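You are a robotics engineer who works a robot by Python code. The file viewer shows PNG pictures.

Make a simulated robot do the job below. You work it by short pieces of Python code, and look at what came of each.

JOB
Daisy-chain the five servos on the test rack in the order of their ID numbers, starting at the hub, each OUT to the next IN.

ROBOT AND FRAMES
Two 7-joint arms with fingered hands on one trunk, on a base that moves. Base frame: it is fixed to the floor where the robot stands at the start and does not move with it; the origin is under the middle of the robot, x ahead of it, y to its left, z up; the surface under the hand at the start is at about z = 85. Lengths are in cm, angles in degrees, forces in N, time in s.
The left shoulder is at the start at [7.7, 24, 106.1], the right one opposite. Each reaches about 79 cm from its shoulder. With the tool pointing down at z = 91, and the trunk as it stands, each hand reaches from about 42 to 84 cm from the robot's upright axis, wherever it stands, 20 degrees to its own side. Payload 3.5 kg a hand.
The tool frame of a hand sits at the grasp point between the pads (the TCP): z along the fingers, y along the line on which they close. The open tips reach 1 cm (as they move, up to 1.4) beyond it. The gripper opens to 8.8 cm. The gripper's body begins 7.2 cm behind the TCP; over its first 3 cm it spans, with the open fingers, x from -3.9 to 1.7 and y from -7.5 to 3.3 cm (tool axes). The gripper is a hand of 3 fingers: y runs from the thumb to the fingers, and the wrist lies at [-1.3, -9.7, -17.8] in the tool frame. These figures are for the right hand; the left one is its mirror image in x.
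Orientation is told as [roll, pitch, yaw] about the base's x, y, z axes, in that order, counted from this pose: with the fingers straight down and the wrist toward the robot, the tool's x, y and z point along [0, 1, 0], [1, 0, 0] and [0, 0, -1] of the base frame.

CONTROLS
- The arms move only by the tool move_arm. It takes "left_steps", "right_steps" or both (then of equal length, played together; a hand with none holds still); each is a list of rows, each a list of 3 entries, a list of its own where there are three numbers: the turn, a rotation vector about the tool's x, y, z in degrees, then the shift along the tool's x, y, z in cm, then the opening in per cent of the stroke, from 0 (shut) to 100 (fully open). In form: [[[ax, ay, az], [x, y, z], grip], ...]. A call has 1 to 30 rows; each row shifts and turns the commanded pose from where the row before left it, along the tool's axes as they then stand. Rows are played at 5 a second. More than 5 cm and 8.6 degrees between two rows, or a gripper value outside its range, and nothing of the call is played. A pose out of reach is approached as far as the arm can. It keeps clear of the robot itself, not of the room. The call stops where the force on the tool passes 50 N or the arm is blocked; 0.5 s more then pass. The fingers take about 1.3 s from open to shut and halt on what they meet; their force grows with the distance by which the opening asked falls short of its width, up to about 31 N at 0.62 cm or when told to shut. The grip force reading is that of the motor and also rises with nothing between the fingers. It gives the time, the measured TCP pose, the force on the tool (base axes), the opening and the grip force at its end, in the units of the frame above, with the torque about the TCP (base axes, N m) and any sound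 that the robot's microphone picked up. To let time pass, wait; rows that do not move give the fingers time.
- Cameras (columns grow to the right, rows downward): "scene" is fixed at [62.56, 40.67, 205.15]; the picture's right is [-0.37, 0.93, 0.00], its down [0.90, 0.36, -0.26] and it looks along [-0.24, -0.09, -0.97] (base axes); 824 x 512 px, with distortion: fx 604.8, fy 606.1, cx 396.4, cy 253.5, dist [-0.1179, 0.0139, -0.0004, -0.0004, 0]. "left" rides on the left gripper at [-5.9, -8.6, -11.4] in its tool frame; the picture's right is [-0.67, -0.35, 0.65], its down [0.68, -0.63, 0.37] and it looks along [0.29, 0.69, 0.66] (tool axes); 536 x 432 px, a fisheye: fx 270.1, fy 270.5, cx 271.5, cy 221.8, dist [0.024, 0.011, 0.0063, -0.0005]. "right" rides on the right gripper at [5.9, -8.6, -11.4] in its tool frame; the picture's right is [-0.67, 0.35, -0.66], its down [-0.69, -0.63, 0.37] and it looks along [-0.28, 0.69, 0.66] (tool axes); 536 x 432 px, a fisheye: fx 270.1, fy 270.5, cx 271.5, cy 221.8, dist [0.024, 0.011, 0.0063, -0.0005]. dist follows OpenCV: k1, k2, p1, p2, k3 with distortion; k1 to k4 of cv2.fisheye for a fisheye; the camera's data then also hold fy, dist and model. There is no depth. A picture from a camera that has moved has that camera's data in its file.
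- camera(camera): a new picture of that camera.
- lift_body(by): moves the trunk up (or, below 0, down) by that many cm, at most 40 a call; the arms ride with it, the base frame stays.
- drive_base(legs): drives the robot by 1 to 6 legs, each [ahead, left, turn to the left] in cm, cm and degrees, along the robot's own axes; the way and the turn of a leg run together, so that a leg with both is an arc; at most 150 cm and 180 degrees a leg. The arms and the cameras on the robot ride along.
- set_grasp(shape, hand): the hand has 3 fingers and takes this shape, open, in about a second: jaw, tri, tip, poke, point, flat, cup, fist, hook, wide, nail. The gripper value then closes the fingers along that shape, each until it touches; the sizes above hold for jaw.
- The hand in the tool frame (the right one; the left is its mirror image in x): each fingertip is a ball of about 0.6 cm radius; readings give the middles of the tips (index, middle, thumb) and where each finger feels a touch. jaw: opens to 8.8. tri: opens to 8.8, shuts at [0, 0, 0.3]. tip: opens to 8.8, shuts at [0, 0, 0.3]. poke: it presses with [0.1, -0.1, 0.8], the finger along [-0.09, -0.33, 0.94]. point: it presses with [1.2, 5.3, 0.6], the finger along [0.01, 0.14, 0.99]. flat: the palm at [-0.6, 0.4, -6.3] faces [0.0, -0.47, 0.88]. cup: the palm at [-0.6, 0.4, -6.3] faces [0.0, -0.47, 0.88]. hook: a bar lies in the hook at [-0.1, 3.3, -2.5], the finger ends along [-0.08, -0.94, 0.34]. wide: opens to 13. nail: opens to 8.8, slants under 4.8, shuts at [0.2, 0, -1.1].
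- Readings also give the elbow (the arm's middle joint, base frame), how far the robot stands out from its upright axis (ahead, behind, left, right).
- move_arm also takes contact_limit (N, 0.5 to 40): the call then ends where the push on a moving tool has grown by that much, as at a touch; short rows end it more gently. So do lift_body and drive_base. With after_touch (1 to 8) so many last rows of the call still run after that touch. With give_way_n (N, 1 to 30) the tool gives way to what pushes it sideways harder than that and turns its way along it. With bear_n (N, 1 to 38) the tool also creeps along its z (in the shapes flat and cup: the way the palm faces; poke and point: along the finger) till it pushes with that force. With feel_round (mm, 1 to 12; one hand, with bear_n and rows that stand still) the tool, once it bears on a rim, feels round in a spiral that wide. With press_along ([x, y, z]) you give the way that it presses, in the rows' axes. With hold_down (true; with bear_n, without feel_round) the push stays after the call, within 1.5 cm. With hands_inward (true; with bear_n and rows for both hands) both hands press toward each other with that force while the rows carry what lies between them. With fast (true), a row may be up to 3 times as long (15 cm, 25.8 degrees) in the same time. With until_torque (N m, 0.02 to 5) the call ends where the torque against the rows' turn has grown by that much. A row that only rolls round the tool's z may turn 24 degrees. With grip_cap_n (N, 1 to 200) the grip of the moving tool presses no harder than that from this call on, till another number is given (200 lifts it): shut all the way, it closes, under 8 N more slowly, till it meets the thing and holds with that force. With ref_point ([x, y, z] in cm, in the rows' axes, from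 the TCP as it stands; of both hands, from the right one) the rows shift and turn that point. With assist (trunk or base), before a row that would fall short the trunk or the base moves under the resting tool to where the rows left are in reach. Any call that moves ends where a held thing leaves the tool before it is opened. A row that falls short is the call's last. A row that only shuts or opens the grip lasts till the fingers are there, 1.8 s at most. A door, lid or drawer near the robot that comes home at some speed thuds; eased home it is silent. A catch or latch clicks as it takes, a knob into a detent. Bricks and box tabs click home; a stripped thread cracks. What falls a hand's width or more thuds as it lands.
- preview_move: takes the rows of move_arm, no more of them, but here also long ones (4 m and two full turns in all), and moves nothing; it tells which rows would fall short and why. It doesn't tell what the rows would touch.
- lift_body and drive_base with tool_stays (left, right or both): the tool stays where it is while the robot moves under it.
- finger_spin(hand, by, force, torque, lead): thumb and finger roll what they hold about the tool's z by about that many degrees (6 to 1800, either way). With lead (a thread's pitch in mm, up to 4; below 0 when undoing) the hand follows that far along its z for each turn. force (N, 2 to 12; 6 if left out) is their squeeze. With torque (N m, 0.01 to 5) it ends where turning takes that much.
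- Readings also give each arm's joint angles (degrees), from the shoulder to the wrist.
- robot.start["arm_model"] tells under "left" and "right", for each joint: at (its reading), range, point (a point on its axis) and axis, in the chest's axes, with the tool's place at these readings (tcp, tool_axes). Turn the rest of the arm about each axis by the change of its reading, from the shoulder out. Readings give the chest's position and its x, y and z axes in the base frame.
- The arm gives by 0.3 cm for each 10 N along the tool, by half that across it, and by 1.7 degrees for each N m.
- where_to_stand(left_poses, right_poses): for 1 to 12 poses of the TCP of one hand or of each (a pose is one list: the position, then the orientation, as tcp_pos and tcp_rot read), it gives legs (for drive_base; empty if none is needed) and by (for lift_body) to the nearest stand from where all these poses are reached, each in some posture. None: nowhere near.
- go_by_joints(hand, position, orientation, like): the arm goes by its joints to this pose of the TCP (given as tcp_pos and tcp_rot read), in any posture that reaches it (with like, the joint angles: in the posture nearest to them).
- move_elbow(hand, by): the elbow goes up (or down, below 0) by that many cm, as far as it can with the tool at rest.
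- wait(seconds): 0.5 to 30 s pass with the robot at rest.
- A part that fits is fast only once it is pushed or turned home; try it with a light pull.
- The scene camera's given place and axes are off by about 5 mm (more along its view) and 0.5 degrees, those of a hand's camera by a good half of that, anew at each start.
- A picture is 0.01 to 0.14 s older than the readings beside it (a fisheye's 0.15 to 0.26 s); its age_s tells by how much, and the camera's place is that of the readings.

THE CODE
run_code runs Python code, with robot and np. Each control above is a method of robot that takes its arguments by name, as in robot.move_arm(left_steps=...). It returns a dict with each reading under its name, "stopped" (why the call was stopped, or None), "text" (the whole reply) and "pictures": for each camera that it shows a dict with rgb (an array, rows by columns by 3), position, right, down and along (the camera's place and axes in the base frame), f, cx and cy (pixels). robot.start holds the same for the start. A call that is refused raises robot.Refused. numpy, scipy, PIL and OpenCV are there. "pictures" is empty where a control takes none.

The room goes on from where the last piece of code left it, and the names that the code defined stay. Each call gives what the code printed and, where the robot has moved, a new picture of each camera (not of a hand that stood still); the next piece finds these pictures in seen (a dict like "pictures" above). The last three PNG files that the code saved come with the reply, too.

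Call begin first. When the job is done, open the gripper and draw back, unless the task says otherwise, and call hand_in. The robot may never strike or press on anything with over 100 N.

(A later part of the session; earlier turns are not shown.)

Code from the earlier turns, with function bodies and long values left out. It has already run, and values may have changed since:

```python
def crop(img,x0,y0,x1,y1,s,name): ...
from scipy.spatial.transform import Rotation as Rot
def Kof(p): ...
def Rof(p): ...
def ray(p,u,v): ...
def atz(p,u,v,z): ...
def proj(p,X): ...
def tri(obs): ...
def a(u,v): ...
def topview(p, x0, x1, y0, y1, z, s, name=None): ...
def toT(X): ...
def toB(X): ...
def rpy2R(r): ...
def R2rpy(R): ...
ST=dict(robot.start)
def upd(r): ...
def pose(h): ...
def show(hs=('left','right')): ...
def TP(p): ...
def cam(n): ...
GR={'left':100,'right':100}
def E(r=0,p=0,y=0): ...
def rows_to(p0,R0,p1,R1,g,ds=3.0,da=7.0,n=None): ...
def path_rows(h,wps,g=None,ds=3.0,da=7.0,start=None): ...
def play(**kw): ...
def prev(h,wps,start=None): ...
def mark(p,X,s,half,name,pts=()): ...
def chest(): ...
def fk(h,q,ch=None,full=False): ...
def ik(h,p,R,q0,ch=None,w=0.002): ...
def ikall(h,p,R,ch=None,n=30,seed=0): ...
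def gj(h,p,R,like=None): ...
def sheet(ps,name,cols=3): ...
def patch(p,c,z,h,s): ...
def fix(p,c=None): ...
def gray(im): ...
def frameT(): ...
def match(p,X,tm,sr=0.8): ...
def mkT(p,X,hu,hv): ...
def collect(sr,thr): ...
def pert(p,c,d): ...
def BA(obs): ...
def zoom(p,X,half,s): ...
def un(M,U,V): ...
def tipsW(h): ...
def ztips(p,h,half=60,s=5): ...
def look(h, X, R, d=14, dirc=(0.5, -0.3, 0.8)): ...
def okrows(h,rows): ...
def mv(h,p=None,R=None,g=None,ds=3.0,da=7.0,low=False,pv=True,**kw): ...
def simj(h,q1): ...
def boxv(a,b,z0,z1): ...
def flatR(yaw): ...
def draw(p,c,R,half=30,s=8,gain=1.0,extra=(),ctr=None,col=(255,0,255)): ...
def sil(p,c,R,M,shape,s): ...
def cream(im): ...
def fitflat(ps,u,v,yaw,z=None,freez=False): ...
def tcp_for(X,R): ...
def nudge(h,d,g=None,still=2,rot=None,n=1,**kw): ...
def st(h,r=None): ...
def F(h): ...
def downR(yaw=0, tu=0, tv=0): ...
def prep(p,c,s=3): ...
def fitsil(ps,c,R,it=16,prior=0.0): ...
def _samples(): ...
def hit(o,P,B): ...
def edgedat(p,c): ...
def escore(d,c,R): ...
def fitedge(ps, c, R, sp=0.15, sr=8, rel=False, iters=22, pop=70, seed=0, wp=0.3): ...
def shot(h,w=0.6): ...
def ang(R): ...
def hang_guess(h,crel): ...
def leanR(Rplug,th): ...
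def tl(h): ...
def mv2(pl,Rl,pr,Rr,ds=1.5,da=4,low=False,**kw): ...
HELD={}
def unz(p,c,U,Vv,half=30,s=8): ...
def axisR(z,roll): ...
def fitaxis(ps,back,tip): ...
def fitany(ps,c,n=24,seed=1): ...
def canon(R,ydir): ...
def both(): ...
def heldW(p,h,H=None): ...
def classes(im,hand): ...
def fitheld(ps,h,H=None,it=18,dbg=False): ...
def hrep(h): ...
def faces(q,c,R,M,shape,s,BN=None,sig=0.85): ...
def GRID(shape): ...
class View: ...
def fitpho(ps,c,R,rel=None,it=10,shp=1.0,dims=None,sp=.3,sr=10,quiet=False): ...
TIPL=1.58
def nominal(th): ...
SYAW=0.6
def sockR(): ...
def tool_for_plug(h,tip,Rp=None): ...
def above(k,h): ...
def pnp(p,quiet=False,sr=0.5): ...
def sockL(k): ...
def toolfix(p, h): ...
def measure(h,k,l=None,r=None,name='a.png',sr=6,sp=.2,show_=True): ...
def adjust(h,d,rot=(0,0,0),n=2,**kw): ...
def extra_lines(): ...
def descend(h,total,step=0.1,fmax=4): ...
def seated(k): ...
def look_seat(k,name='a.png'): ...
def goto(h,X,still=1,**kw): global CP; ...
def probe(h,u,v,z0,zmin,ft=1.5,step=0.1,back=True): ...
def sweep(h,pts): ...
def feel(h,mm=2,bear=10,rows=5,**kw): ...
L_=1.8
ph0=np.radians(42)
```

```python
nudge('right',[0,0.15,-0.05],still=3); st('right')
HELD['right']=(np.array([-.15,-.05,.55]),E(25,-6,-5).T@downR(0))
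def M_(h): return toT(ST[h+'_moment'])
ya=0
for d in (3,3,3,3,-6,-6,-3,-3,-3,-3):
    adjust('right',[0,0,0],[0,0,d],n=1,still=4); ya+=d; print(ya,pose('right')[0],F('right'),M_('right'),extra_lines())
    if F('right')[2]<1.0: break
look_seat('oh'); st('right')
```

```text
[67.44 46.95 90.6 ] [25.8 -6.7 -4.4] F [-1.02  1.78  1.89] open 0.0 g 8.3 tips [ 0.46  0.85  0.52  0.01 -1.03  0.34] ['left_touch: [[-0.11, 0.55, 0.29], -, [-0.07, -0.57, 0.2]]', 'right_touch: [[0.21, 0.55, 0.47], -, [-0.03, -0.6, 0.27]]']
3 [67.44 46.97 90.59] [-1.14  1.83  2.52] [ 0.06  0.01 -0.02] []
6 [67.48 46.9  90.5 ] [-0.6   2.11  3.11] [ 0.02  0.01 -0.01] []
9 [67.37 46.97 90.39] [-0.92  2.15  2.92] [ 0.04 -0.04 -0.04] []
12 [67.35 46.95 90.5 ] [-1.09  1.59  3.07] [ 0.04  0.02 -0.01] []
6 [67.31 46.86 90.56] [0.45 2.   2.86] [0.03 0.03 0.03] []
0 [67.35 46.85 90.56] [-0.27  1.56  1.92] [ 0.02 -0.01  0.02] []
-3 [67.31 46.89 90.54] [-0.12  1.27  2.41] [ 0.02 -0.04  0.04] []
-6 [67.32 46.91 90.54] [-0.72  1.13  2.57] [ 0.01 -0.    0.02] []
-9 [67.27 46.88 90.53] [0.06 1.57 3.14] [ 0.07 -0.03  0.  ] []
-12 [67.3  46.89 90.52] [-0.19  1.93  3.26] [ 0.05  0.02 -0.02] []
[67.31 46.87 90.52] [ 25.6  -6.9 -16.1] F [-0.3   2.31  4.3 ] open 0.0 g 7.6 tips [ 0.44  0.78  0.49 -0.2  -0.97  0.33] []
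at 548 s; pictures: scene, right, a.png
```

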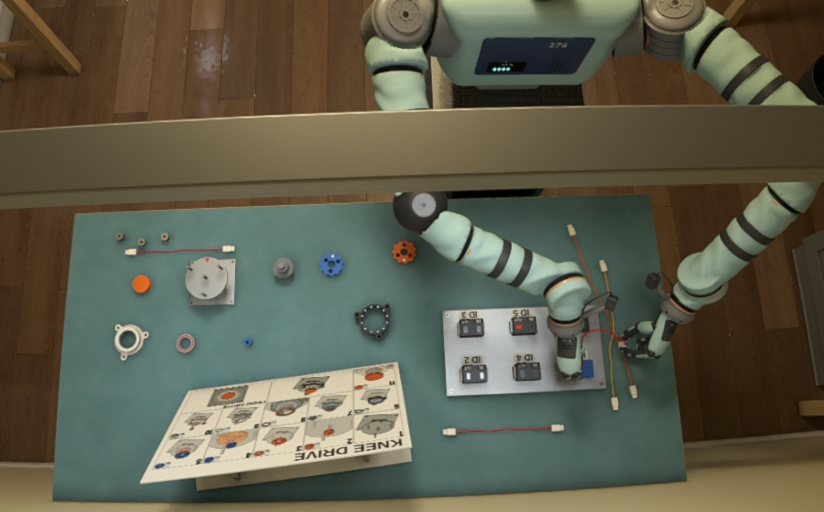

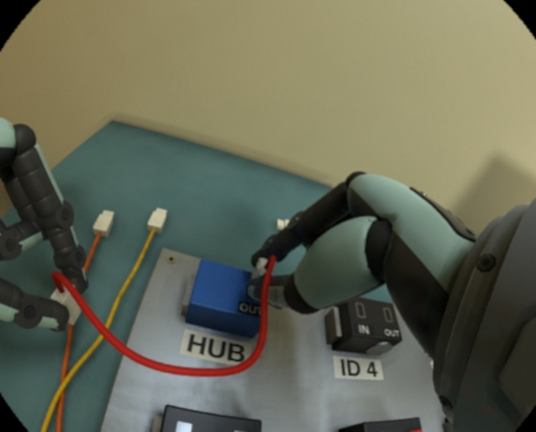

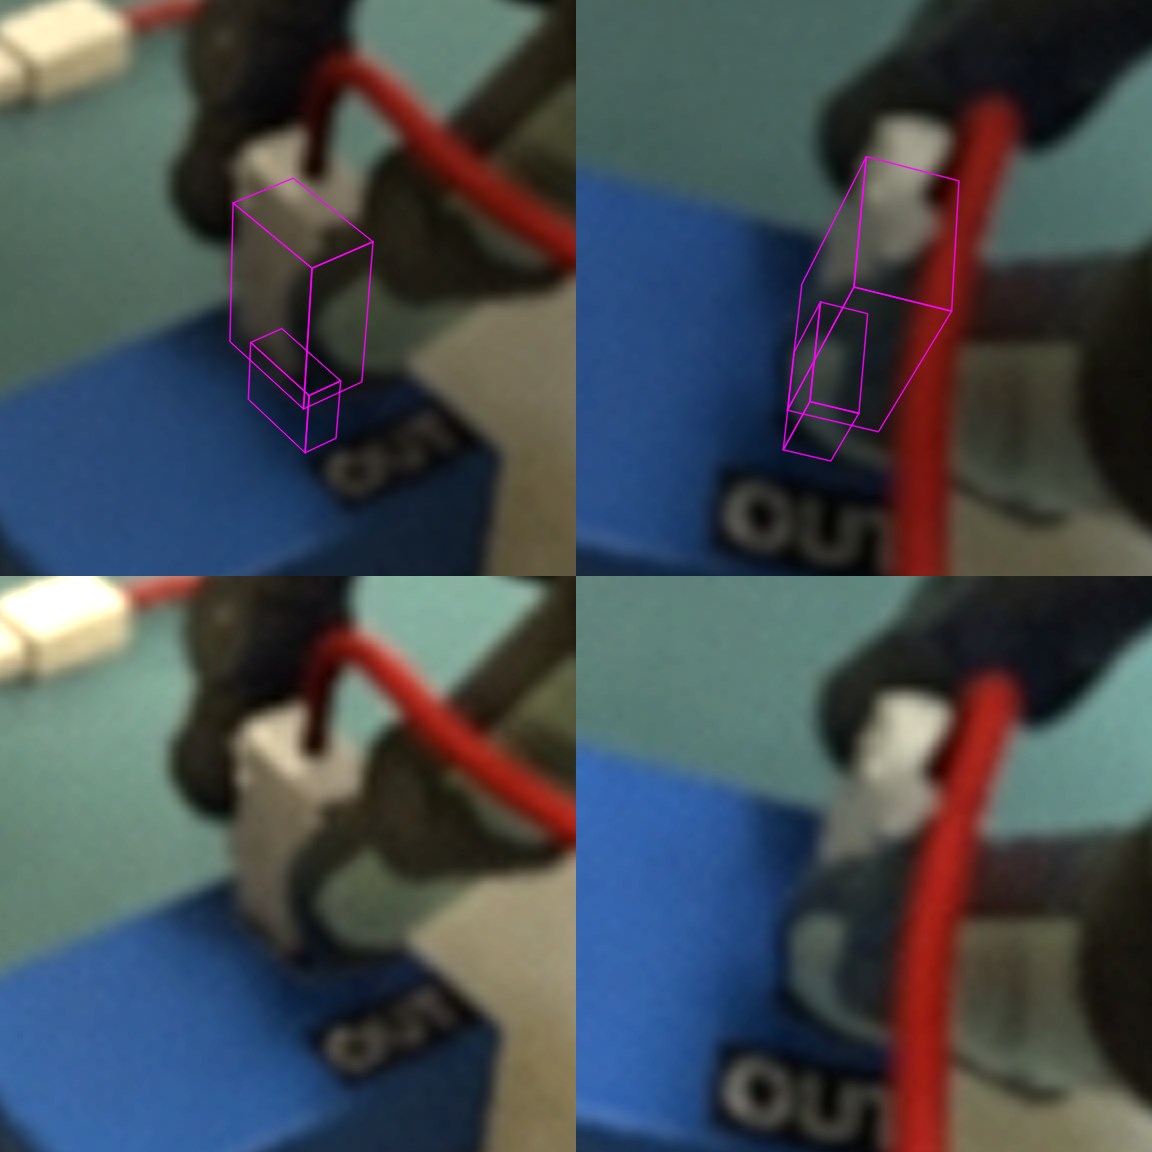

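```python
adjust('right',[0,0.1,0],[0,0,12],n=3,still=3); st('right')
mouth=look_seat('oh','b.png')
nudge('right',[0,0,0.8],still=2); nudge('right',[0,1.5,0],still=2)
CP=np.zeros(3)
probe('right',0,0,0,-1.2,ft=2.3,back=False); z=CP[2]
l=shot('left'); r=shot('right',0); flat=(pnp(l),pnp(r))
sweep('right',[[u,0,z] for u in (.15,.3,.45,.6,.75,.45,.15,0)])
goto('right',[0,0,0])
cs,Rs=seated('oh')
sheet([draw(mouth[0],cs+[0,0,.74],Rs,gain=1.7,half=30,s=9),draw(flat[0],cs+[0,1.5,.74],Rs,gain=1.7,half=30,s=9),draw(mouth[1],cs+[0,0,.74],Rs,gain=1.7,half=30,s=9),draw(flat[1],cs+[0,1.5,.74],Rs,gain=1.7,half=30,s=9)],'a.png',2)
```

```text
[67.3  46.95 90.4 ] [25.8 -6.9 -4.2] F [-1.01  0.99  1.83] open 0.0 g 8.4 tips [ 0.44  0.78  0.49 -0.2  -0.97  0.33] ['left_touch: [[0.0, 0.63, 0.28], -, [-0.05, -0.54, 0.23]]', 'right_touch: [[0.32, 0.53, 0.52], -, [-0.1, -0.63, 0.31]]']
u,v 0 0 z -0.9 [0.0, 0.0, 0.2, -0.3, 0.1, 0.0, 0.7, 2.0, 3.9] Fxy [-0.2   0.67] []
pnp left ['i1', 'o1', 'L1', 'L4'] [ 0.07 -0.01  0.03 -0.03 -0.02 -0.06] rms 0.0475
pnp right ['i4', 'o4', 'L4'] [-0.02  0.02 -0.1   0.03  0.   -0.  ] rms 0.035
[ 0.15  0.   -0.9 ] [67.62 48.7  90.45] F [-1.25  0.23  4.24] []
[ 0.3  0.  -0.9] [67.61 48.61 90.48] F [-1.66  0.63  3.98] []
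[ 0.45  0.   -0.9 ] [67.83 48.53 90.49] F [-1.8   0.35  4.24] []
[ 0.6  0.  -0.9] [68.08 48.54 90.4 ] F [-1.53  0.07  3.41] []
[ 0.75  0.   -0.9 ] [68.16 48.53 90.53] F [-1.33  0.12  3.3 ] []
[ 0.45  0.   -0.9 ] [67.88 48.36 90.48] F [0.93 0.51 3.13] []
[ 0.15  0.   -0.9 ] [67.68 48.53 90.4 ] F [1.18 0.65 3.72] []
[ 0.   0.  -0.9] [67.46 48.63 90.19] F [1.01 0.65 3.57] []
at 573 s; pictures: scene, right, b.png, a.png
```

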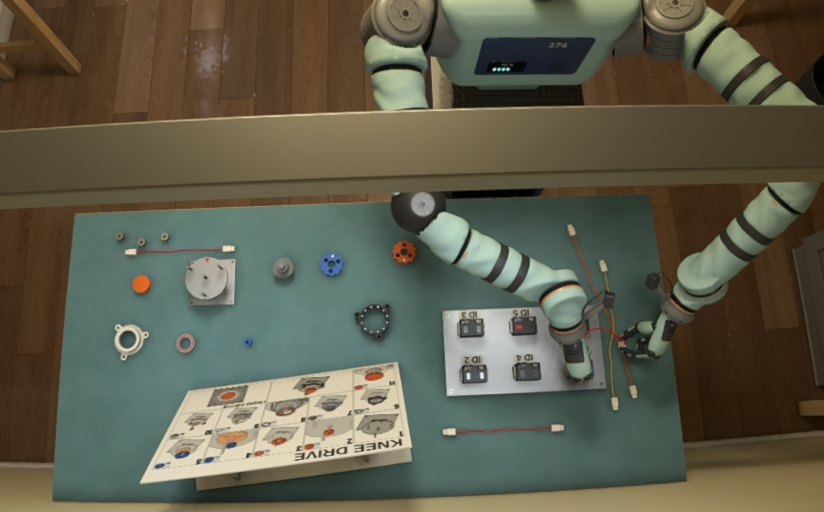

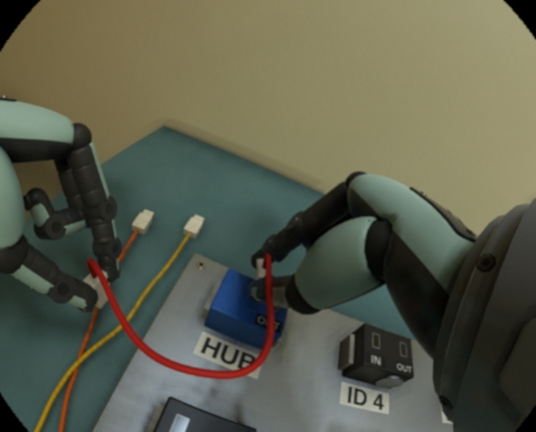

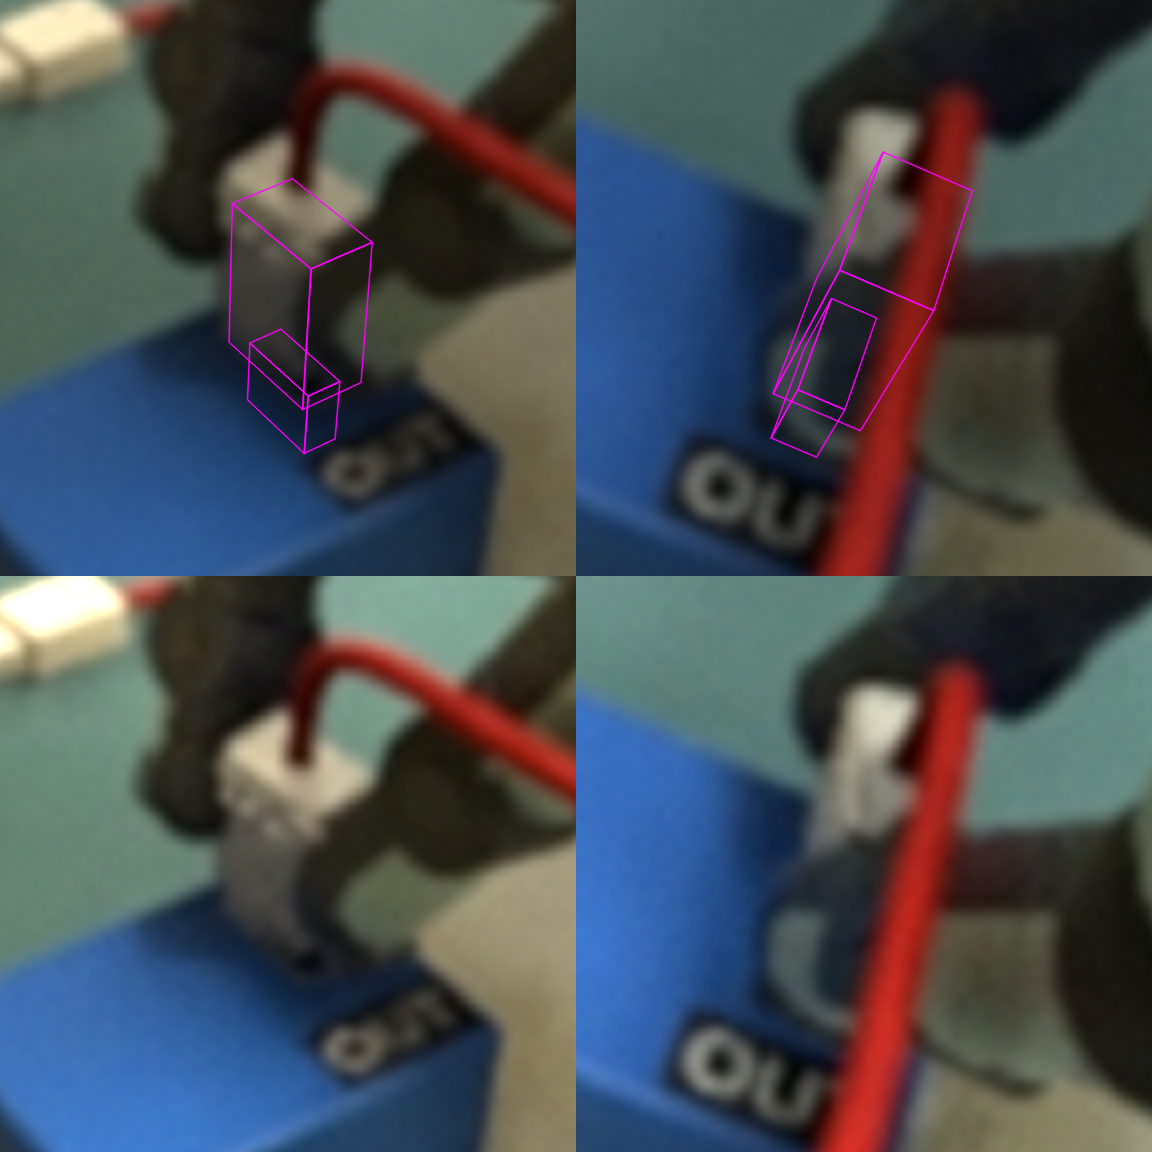

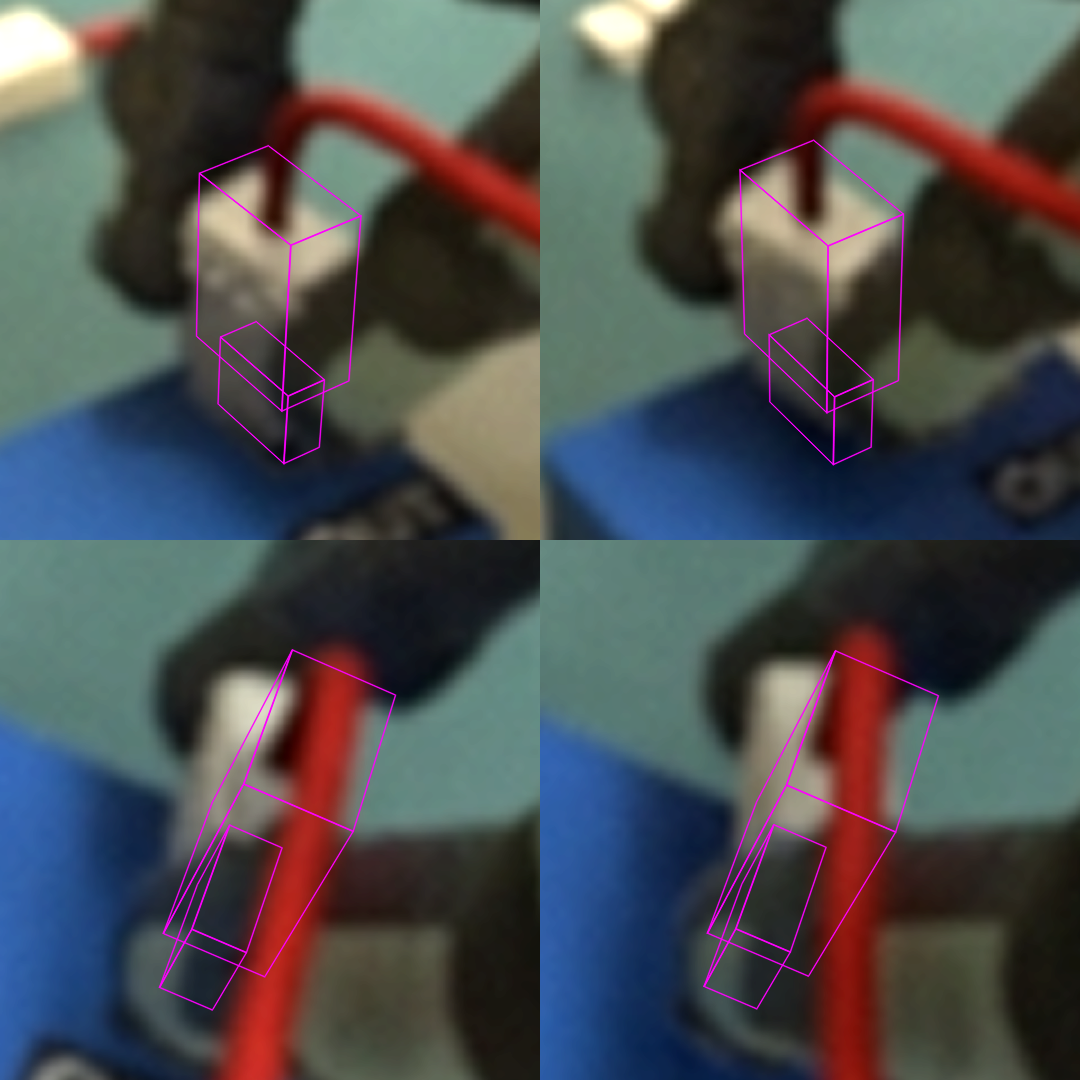

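```python
nudge('right',[0,0,2],n=3,still=1,grip_cap_n=6.5)
mv2([60,54,95],None,[64,44,95],E(25,0,0))
pl,Ql=tool_for_plug('left',above('i1',2.5)); mv2(pl,Ql,[60,40.5,95],E(20,0,10))
pl,Ql=tool_for_plug('left',above('i1',0.9)); mv('left',pl,Ql,ds=0.5,low=True)
OV=[shot('right')]; own=shot('left',0)
Ra=E(10,-35,75)
print(okrows('right',path_rows('right',[([63,42,94],Ra)])))
mv('right',[63,42,94],Ra,ds=1,da=4); OV.append(shot('right'))
st('left'); st('right')
OQ=[pnp(p) for p in OV]; oq=pnp(own)
sheet([draw(p,*heldW(own,'left'),gain=1.4,half=30,s=9,extra=[sockL('i1')]) for p in OQ+[oq]],'a.png',3)
```

```text
(True, 'every row is in reach')
[58.6  49.59 91.74] [-32.3  -1.8   1.6] F [ 0.25  0.33 -1.  ] open 0.84 g 7.7 tips [-0.15  0.93  0.34 -0.06 -1.06  0.18] []
[63.09 41.89 93.99] [ 10.  -34.9  75.2] F [ 0.21 -0.53 -0.7 ] open 0.0 g 6.1 tips [ 0.43  0.65  0.36 -0.55 -1.07  0.23] []
pnp right ['o1', 'i2', 'o2', 'i3', 'i5', 'L1', 'LH', 'L2', 'L5'] [ 0.   -0.08 -0.01 -0.02 -0.01 -0.07] rms 0.05
pnp right ['o1', 'i4', 'o4', 'i5', 'L1', 'L5'] [ 0.05 -0.06 -0.11 -0.06  0.04 -0.01] rms 0.125
pnp left ['o1', 'i3', 'o3', 'i4', 'o4', 'i5', 'L1', 'L4', 'L5'] [ 0.04  0.05 -0.06  0.05  0.01  0.01] rms 0.04
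at 584 s; pictures: scene, right, left, a.png
```

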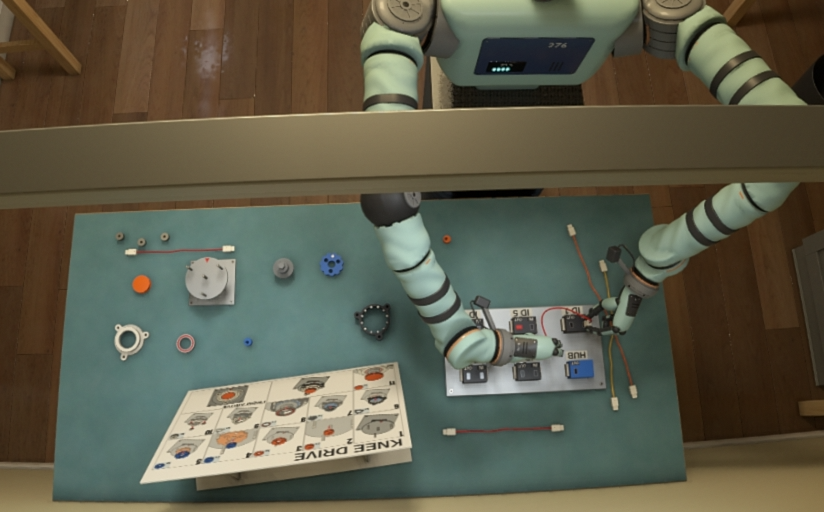

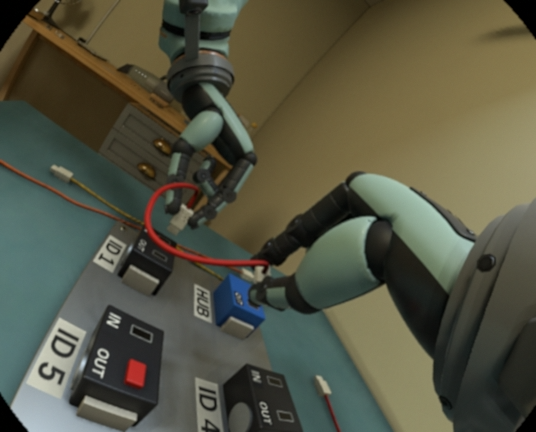

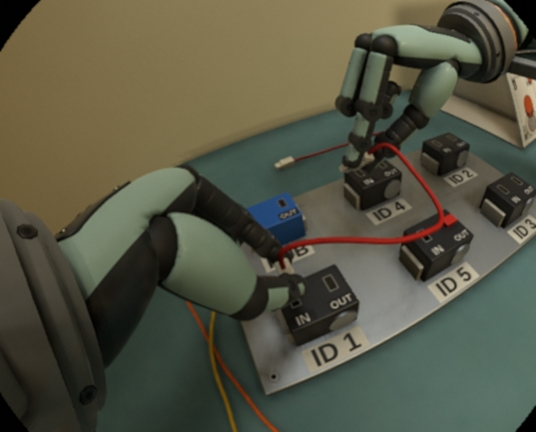

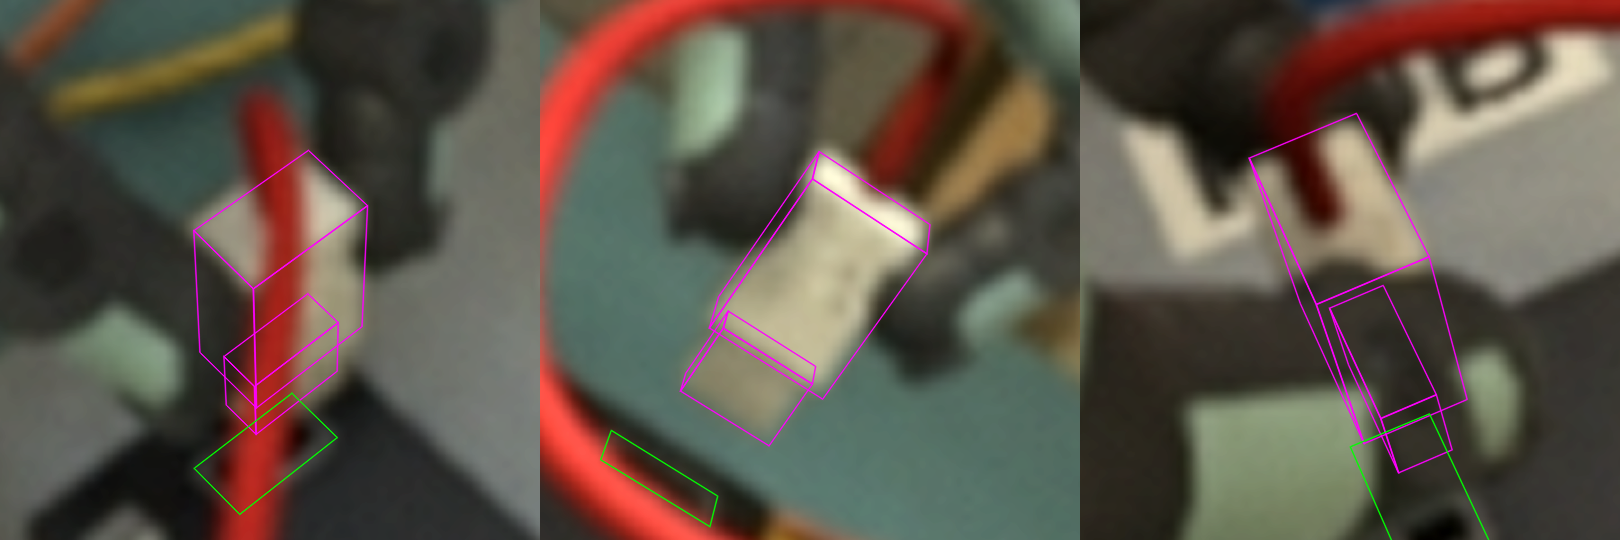

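```python
Rb=E(0,-38,8)
mv('right',[56,40,95],E(5,-36,40),ds=1,da=4)
mv('right',[53,43,93],Rb,ds=1,da=4); OV.append(shot('right')); OQ.append(pnp(OV[-1])); st('right')
own=shot('left',0); oq=pnp(own)
t,Q=toolfix(oq,'left'); c,R=t+Q@HELD['left'][0],Q@HELD['left'][1]
c,R=fitpho(OQ+[oq],c,R,shp=0.2,sp=.15,sr=4,it=12); print(c+TIPL*R[:,2]-above('i1',0),ang(R))
sheet([draw(p,c,R,gain=1.4,half=30,s=9,extra=[sockL('i1')]) for p in OQ+[oq]],'a.png',2)
```

```text
pnp right ['L1', 'L5'] [ 0.01 -0.06 -0.04 -0.   -0.   -0.01] rms 0.03
[53.05 42.89 93.11] [  0.1 -37.9   8.1] F [ 0.34 -0.48  0.1 ] open 0.0 g 6.6 tips [ 0.43  0.65  0.36 -0.4  -1.09  0.31] []
pnp left ['o1', 'i4', 'o4', 'i5', 'L2', 'L4'] [ 0.06  0.05 -0.06  0.06  0.03 -0.  ] rms 0.0375
shifts [ 0.1 -0.1 -0.1 -0.1  0.1  0.1 -0.1  0. ] 
[ 0.08 -0.09  0.97] [-1.71  0.48  1.24]
at 590 s; pictures: scene, right, a.png
```

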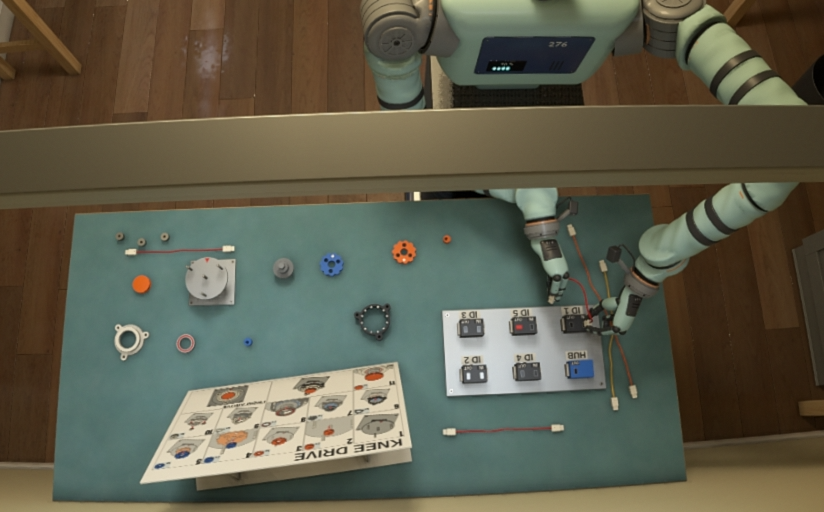

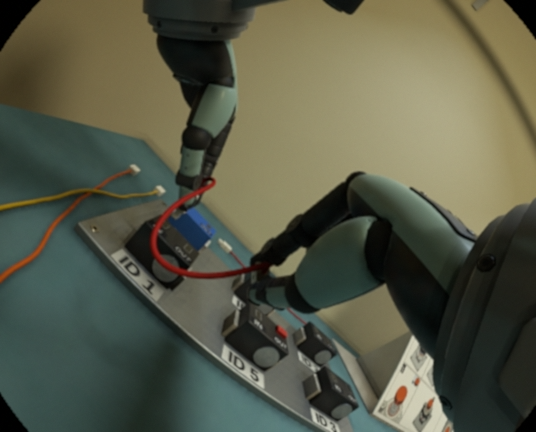

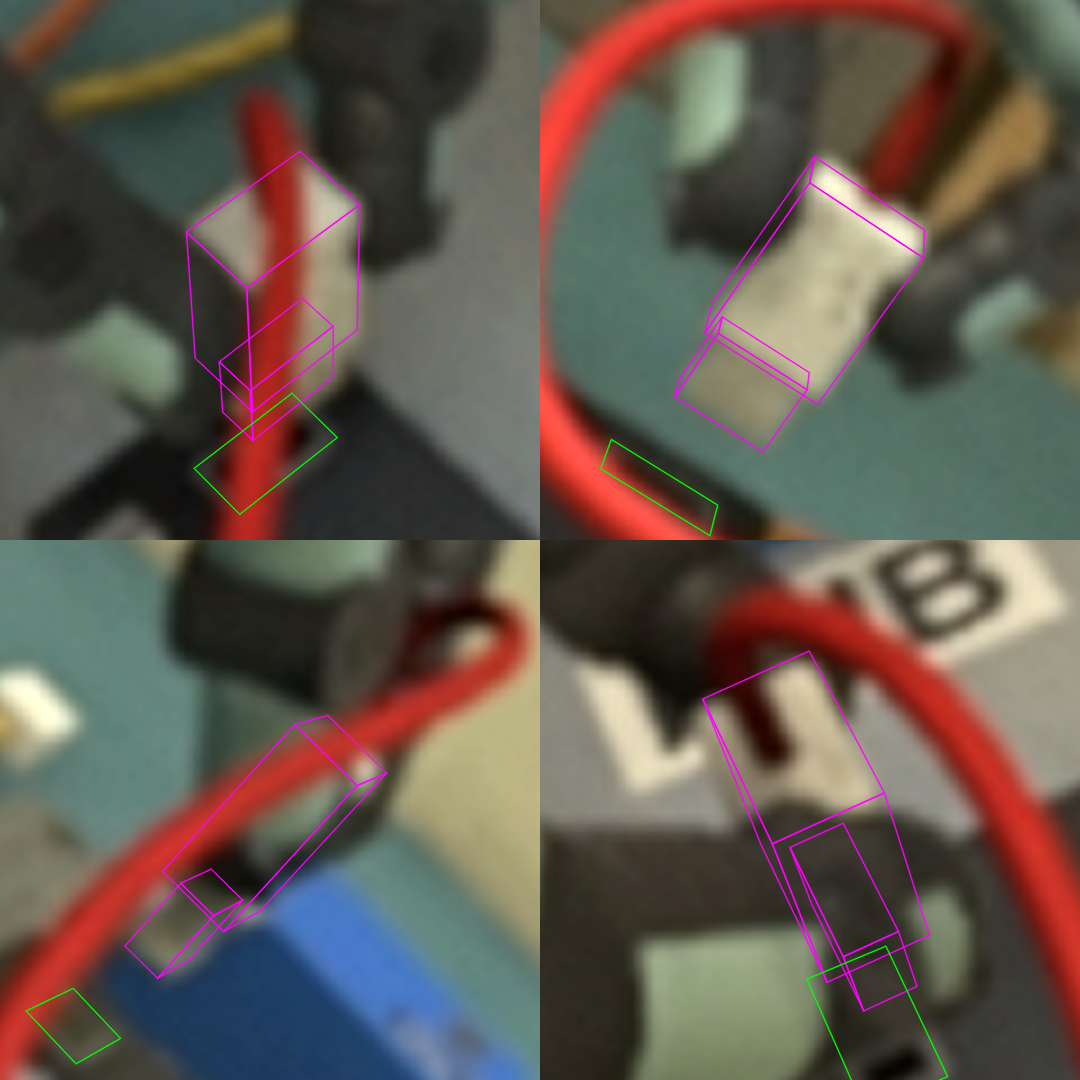

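```python
HELD['left']=(Q.T@(c-t),Q.T@R); hrep('left')
mv('right',[56,40,95],E(5,-36,40),ds=1,da=4); mv('right',[63,42,94],Ra,ds=1,da=4)
def tiperr(h,k,w=0.5):
    q=pnp(shot(h,w),True); t,Q=toolfix(q,h); c,R=t+Q@HELD[h][0],Q@HELD[h][1]
    e=c+TIPL*R[:,2]-above(k,0); a=np.degrees(Rot.from_matrix(R@sockR().T).as_rotvec())
    return e,a,q,(c,R)
def servo(h,k,hz,off=(0,0),tilt=(0,0,0),n=6,tol=0.025):
    for i in range(n):
        e,a,q,_=tiperr(h,k); d=np.array([off[0],off[1],hz])-e; da=np.array(tilt)-a
        print('err',e,'ang',a,'F',F(h))
        if abs(d[:2]).max()<tol and abs(d[2])<0.1 and abs(da).max()<0.8: break
        adjust(h,d,da if abs(da).max()>=0.8 else (0,0,0),n=2,still=1)
    return e
servo('left','i1',0.25)
def check(h,k,name='a.png',half=30,s=9):
    o='right' if h=='left' else 'left'
    e,a,q,(c,R)=tiperr(h,k); q2=pnp(shot(o,0),True); print('tip',e,a)
    sheet([draw(p,c,R,gain=1.4,half=half,s=s,extra=[sockL(k)]) for p in (q2,q)]+[draw(p,c,None,gain=1.6,half=half,s=s) for p in (q2,q)],name,2)
    return q2,q,c,R
check('left','i1')
```

```text
left c [ 0.01 -0.12  0.57] nose [ 0.51 -0.04  0.86] wide [0.02 1.   0.04] tip [ 0.81 -0.18  1.92] tool rpy for plug down [-30.63  -2.26   0.29]
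err [ 0.06 -0.35  1.03] ang [-1.67  0.45  0.79] F [ 0.34 -0.48  0.1 ]
err [0.07 0.31 0.3 ] ang [-0.26 -0.07  0.12] F [ 0.67  0.03 -0.2 ]
err [-0.04 -0.    0.38] ang [-0.26 -0.08  0.06] F [ 0.34  0.29 -0.8 ]
err [-0.21 -0.03  0.16] ang [-0.29 -0.02  0.15] F [-0.78 -0.53  0.4 ]
err [0.14 0.04 0.3 ] ang [-0.31 -0.04  0.12] F [-0.2   1.29  0.1 ]
err [0.01 0.14 0.09] ang [-0.25 -0.02  0.07] F [-1.    0.22  1.1 ]
tip [0.15 0.01 0.29] [-0.27 -0.05  0.06]
at 604 s; pictures: scene, right, left, a.png
```

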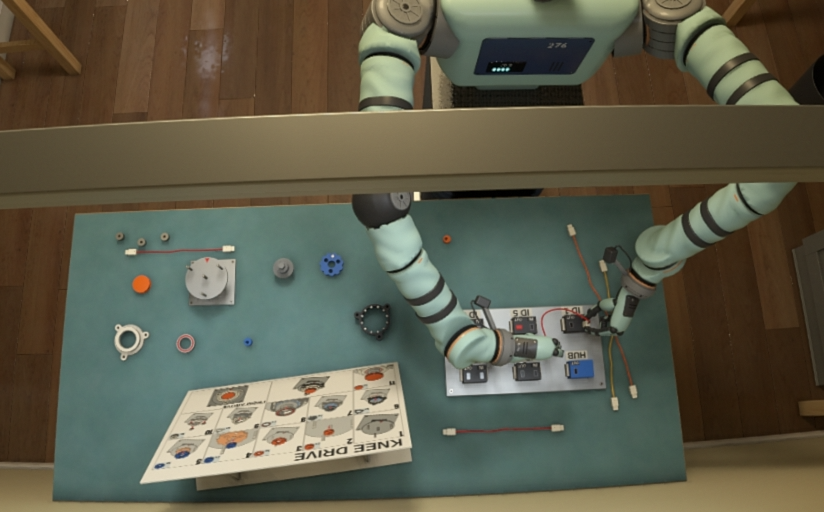

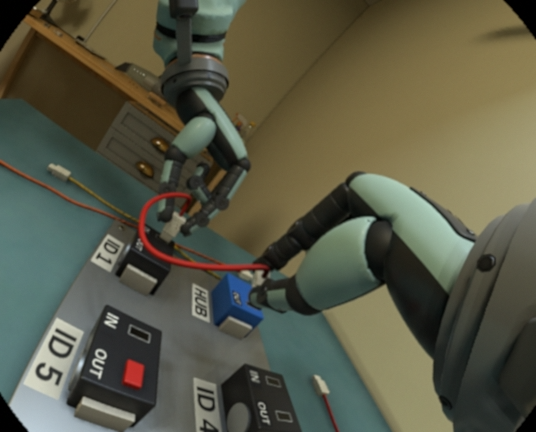

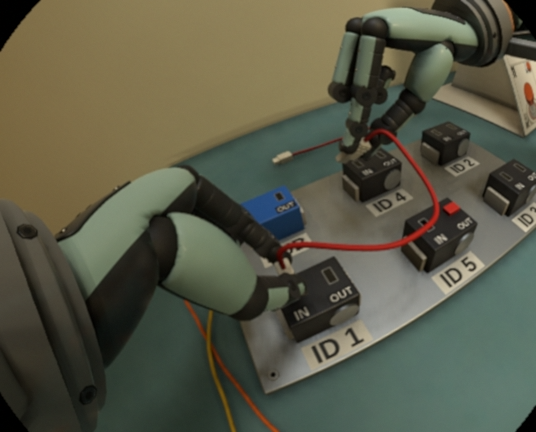

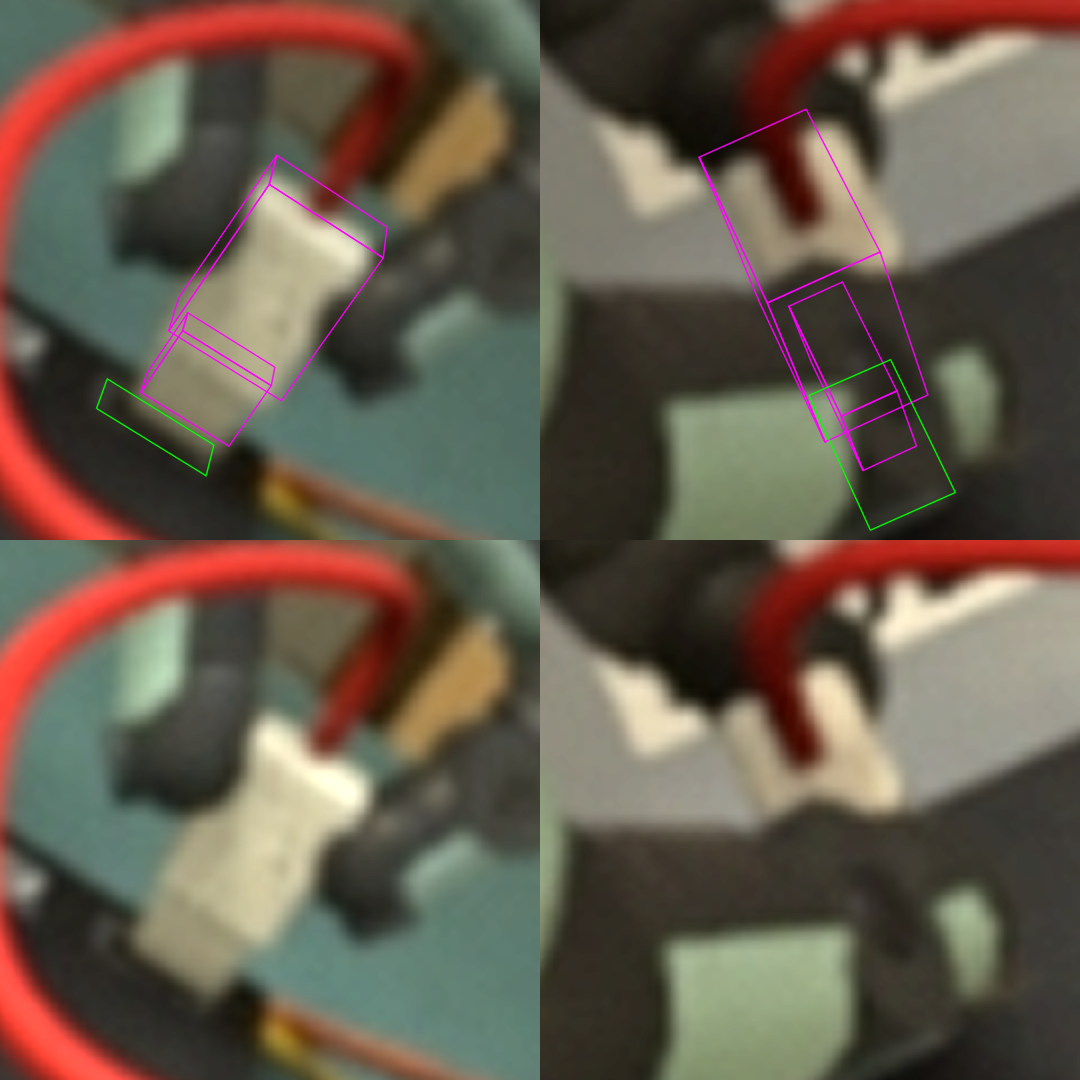

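```python
nudge('left',[0,0,.4],still=1)
def rep(tag):
    e,a,q,_=tiperr('left','i1'); print(tag,e,'read',pose('left')[0],'d',q['d'][:3],np.array(ST['left_joint angles']),ST['chest position'][2],ST['left_fingertips'][0],ST['left_fingertips'][2])
rep('start'); rep('wait')
for i in range(3): nudge('left',[0,0,0],still=1); rep('zero')
for d in ([.1,0,0],[.1,0,0],[-.1,0,0],[-.1,0,0],[0,.1,0],[0,.1,0],[0,-.1,0],[0,-.1,0]): nudge('left',d,still=1); rep(str(d))
```

```text
start [ 0.11 -0.07  0.78] read [58.66 49.7  91.41] d [-0.02 -0.04  0.05] [ 111.5   47.2 -142.6  107.9  151.1   31.9    3.5] 119.6 [-0.15, 0.93, 0.34] [-0.12, -1.06, 0.15]
wait [ 0.11 -0.06  0.77] read [58.66 49.7  91.42] d [-0.02 -0.04  0.04] [ 111.5   47.2 -142.6  107.9  151.1   31.9    3.5] 119.6 [-0.15, 0.93, 0.34] [-0.12, -1.06, 0.15]
zero [ 0.11 -0.07  0.77] read [58.66 49.7  91.42] d [-0.01 -0.04  0.04] [ 111.5   47.2 -142.6  107.9  151.1   31.9    3.5] 119.6 [-0.15, 0.93, 0.34] [-0.12, -1.06, 0.15]
zero [ 0.11 -0.06  0.78] read [58.66 49.7  91.42] d [-0.02 -0.04  0.05] [ 111.5   47.2 -142.6  107.9  151.1   31.9    3.5] 119.6 [-0.15, 0.93, 0.34] [-0.12, -1.06, 0.15]
zero [ 0.11 -0.06  0.77] read [58.66 49.7  91.41] d [-0.02 -0.04  0.05] [ 111.5   47.2 -142.6  107.9  151.1   31.9    3.5] 119.6 [-0.15, 0.93, 0.34] [-0.12, -1.06, 0.15]
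[0.1, 0, 0] [ 0.11 -0.06  0.78] read [58.66 49.7  91.42] d [-0.02 -0.04  0.05] [ 111.5   47.2 -142.6  107.9  151.1   31.9    3.5] 119.6 [-0.15, 0.93, 0.34] [-0.12, -1.06, 0.15]
[0.1, 0, 0] [ 0.17 -0.11  0.64] read [58.68 49.54 91.41] d [ 0.02  0.07 -0.08] [ 111.3   47.  -142.5  107.6  151.2   31.7    3.6] 119.6 [-0.15, 0.93, 0.34] [-0.12, -1.06, 0.15]
[-0.1, 0, 0] [ 0.14 -0.24  0.57] read [58.58 49.46 91.3 ] d [ 0.1   0.02 -0.04] [ 111.4   46.9 -142.6  107.8  151.3   31.9    3.5] 119.6 [-0.15, 0.93, 0.34] [-0.12, -1.06, 0.15]
[-0.1, 0, 0] [ 0.06 -0.1   0.6 ] read [58.53 49.55 91.2 ] d [0.06 0.07 0.09] [ 111.3   47.  -142.6  108.   151.1   32.1    3.4] 119.6 [-0.15, 0.93, 0.34] [-0.12, -1.06, 0.15]
[0, 0.1, 0] [ 0.08 -0.06  0.63] read [58.55 49.6  91.23] d [0.07 0.07 0.09] [ 111.4   47.1 -142.6  108.   151.1   32.     3.4] 119.6 [-0.15, 0.93, 0.34] [-0.12, -1.06, 0.15]
[0, 0.1, 0] [0.07 0.03 0.58] read [58.62 49.68 91.35] d [-0.01  0.08 -0.09] [ 111.4   47.4 -142.6  108.   150.9   31.8    3.5] 119.6 [-0.15, 0.93, 0.34] [-0.12, -1.06, 0.15]
[0, -0.1, 0] [ 0.09 -0.2   0.73] read [58.63 49.5  91.42] d [-0.01  0.03 -0.  ] [ 111.4   47.1 -142.6  107.9  151.1   31.9    3.5] 119.6 [-0.15, 0.93, 0.34] [-0.12, -1.06, 0.15]
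[0, -0.1, 0] [ 0.   -0.09  0.57] read [58.56 49.44 91.25] d [-0.02  0.2   0.01] [ 111.3   47.  -142.5  107.8  151.1   31.9    3.5] 119.6 [-0.15, 0.93, 0.34] [-0.12, -1.06, 0.15]
at 617 s; pictures: scene, left
```

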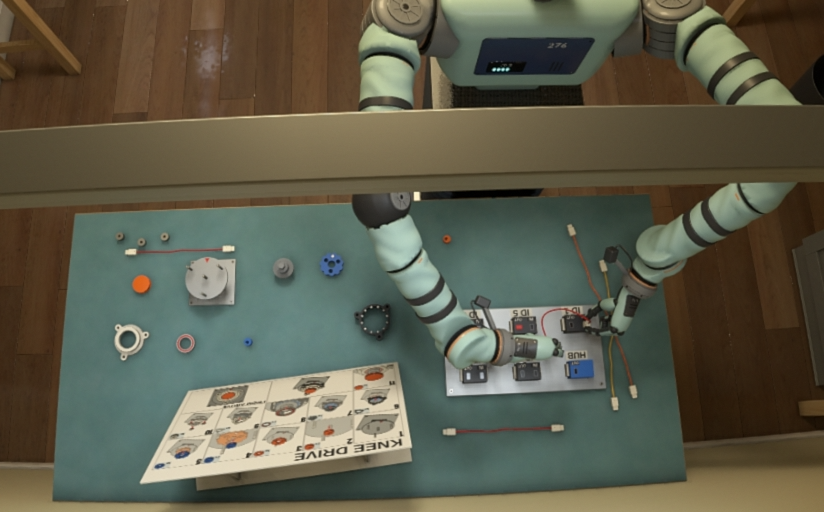

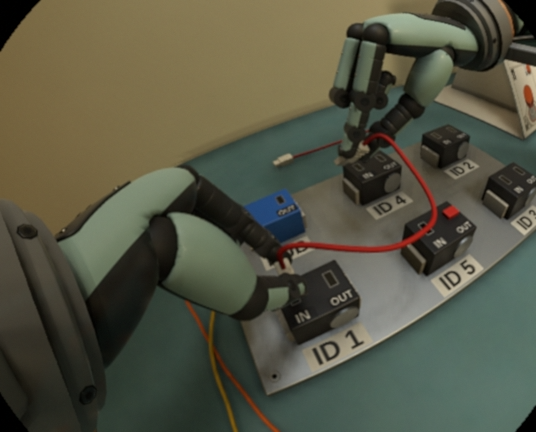

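```python
def refit(h,k,views=None,sr=3,sp=.15,name='a.png'):
    o='right' if h=='left' else 'left'
    e,a,q,(c,R)=tiperr(h,k); qs=[pnp(shot(o,0),True)] if views is None else views
    c,R=fitpho(qs+[q],c,R,shp=0.15,sp=sp,sr=sr,it=12,quiet=True)
    t,Q=toolfix(q,h); HELD[h]=(Q.T@(c-t),Q.T@R); hrep(h); print('tip',c+TIPL*R[:,2]-above(k,0),ang(R)-[0,0,SYAW])
    sheet([draw(p,c,R,gain=1.4,half=30,s=9,extra=[sockL(k)]) for p in qs+[q]],name,len(qs)+1)
def servo(h,k,hz,off=(0,0),tilt=(0,0,0),n=10,tol=0.045,gain=0.6,vb=True):
    for i in range(n):
        e,a,q,_=tiperr(h,k); d=np.array([off[0],off[1],hz])-e; da=np.array(tilt)-a
        if vb: print('err',e,'ang',a,'F',F(h))
        if abs(d[:2]).max()<tol and abs(d[2])<0.13 and abs(da).max()<1: break
        adjust(h,np.where(abs(d)>0.35,d*0.85,d*gain),da if abs(da).max()>=1 else (0,0,0),n=2,still=1)
    return e
refit('left','i1',name='b.png')
servo('left','i1',0.2)
def down(h,k,n,fmax,step=0.1):
    for i in range(n):
        r=nudge(h,[0,0,-step],still=4); f=F(h); x=extra_lines(); e,a,q,_=tiperr(h,k,0); print('tip',e,'F',f,x)
        if f[2]>fmax or r['stopped']: break
down('left','i1',10,2.5)
check('left','i1')
```

```text
left c [ 0.03 -0.01  0.64] nose [ 0.55 -0.04  0.83] wide [0.07 1.   0.01] tip [ 0.9  -0.08  1.94] tool rpy for plug down [-33.71  -2.51  -3.13]
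tip [ 0.1  -0.04  0.51] [2.82 0.12 3.59]
err [ 0.1  -0.03  0.51] ang [2.82 0.23 3.59] F [-0.58 -0.07  0.8 ]
err [ 0.15 -0.19  0.46] ang [ 0.04 -0.57  0.03] F [-0.46  0.2   0.2 ]
err [-0.02 -0.03  0.28] ang [-0.02 -0.52  0.03] F [-0.49 -0.11 -0.2 ]
tip [ 0.15 -0.19  0.17] F [-0.11 -0.08 -0.29] []
tip [ 0.02 -0.01 -0.02] F [-0.02 -0.01  0.79] []
tip [ 0.05  0.02 -0.08] F [-0.2  -0.19  1.17] []
tip [ 0.14  0.25 -0.14] F [0.07 0.03 1.98] []
tip [ 0.13  0.23 -0.15] F [-0.1   0.28  2.41] []
tip [ 0.15  0.01 -0.19] F [0.04 0.37 3.49] []
tip [ 0.15  0.01 -0.19] [ 0.18 -0.49  0.17]
at 628 s; pictures: scene, left, b.png, a.png
```

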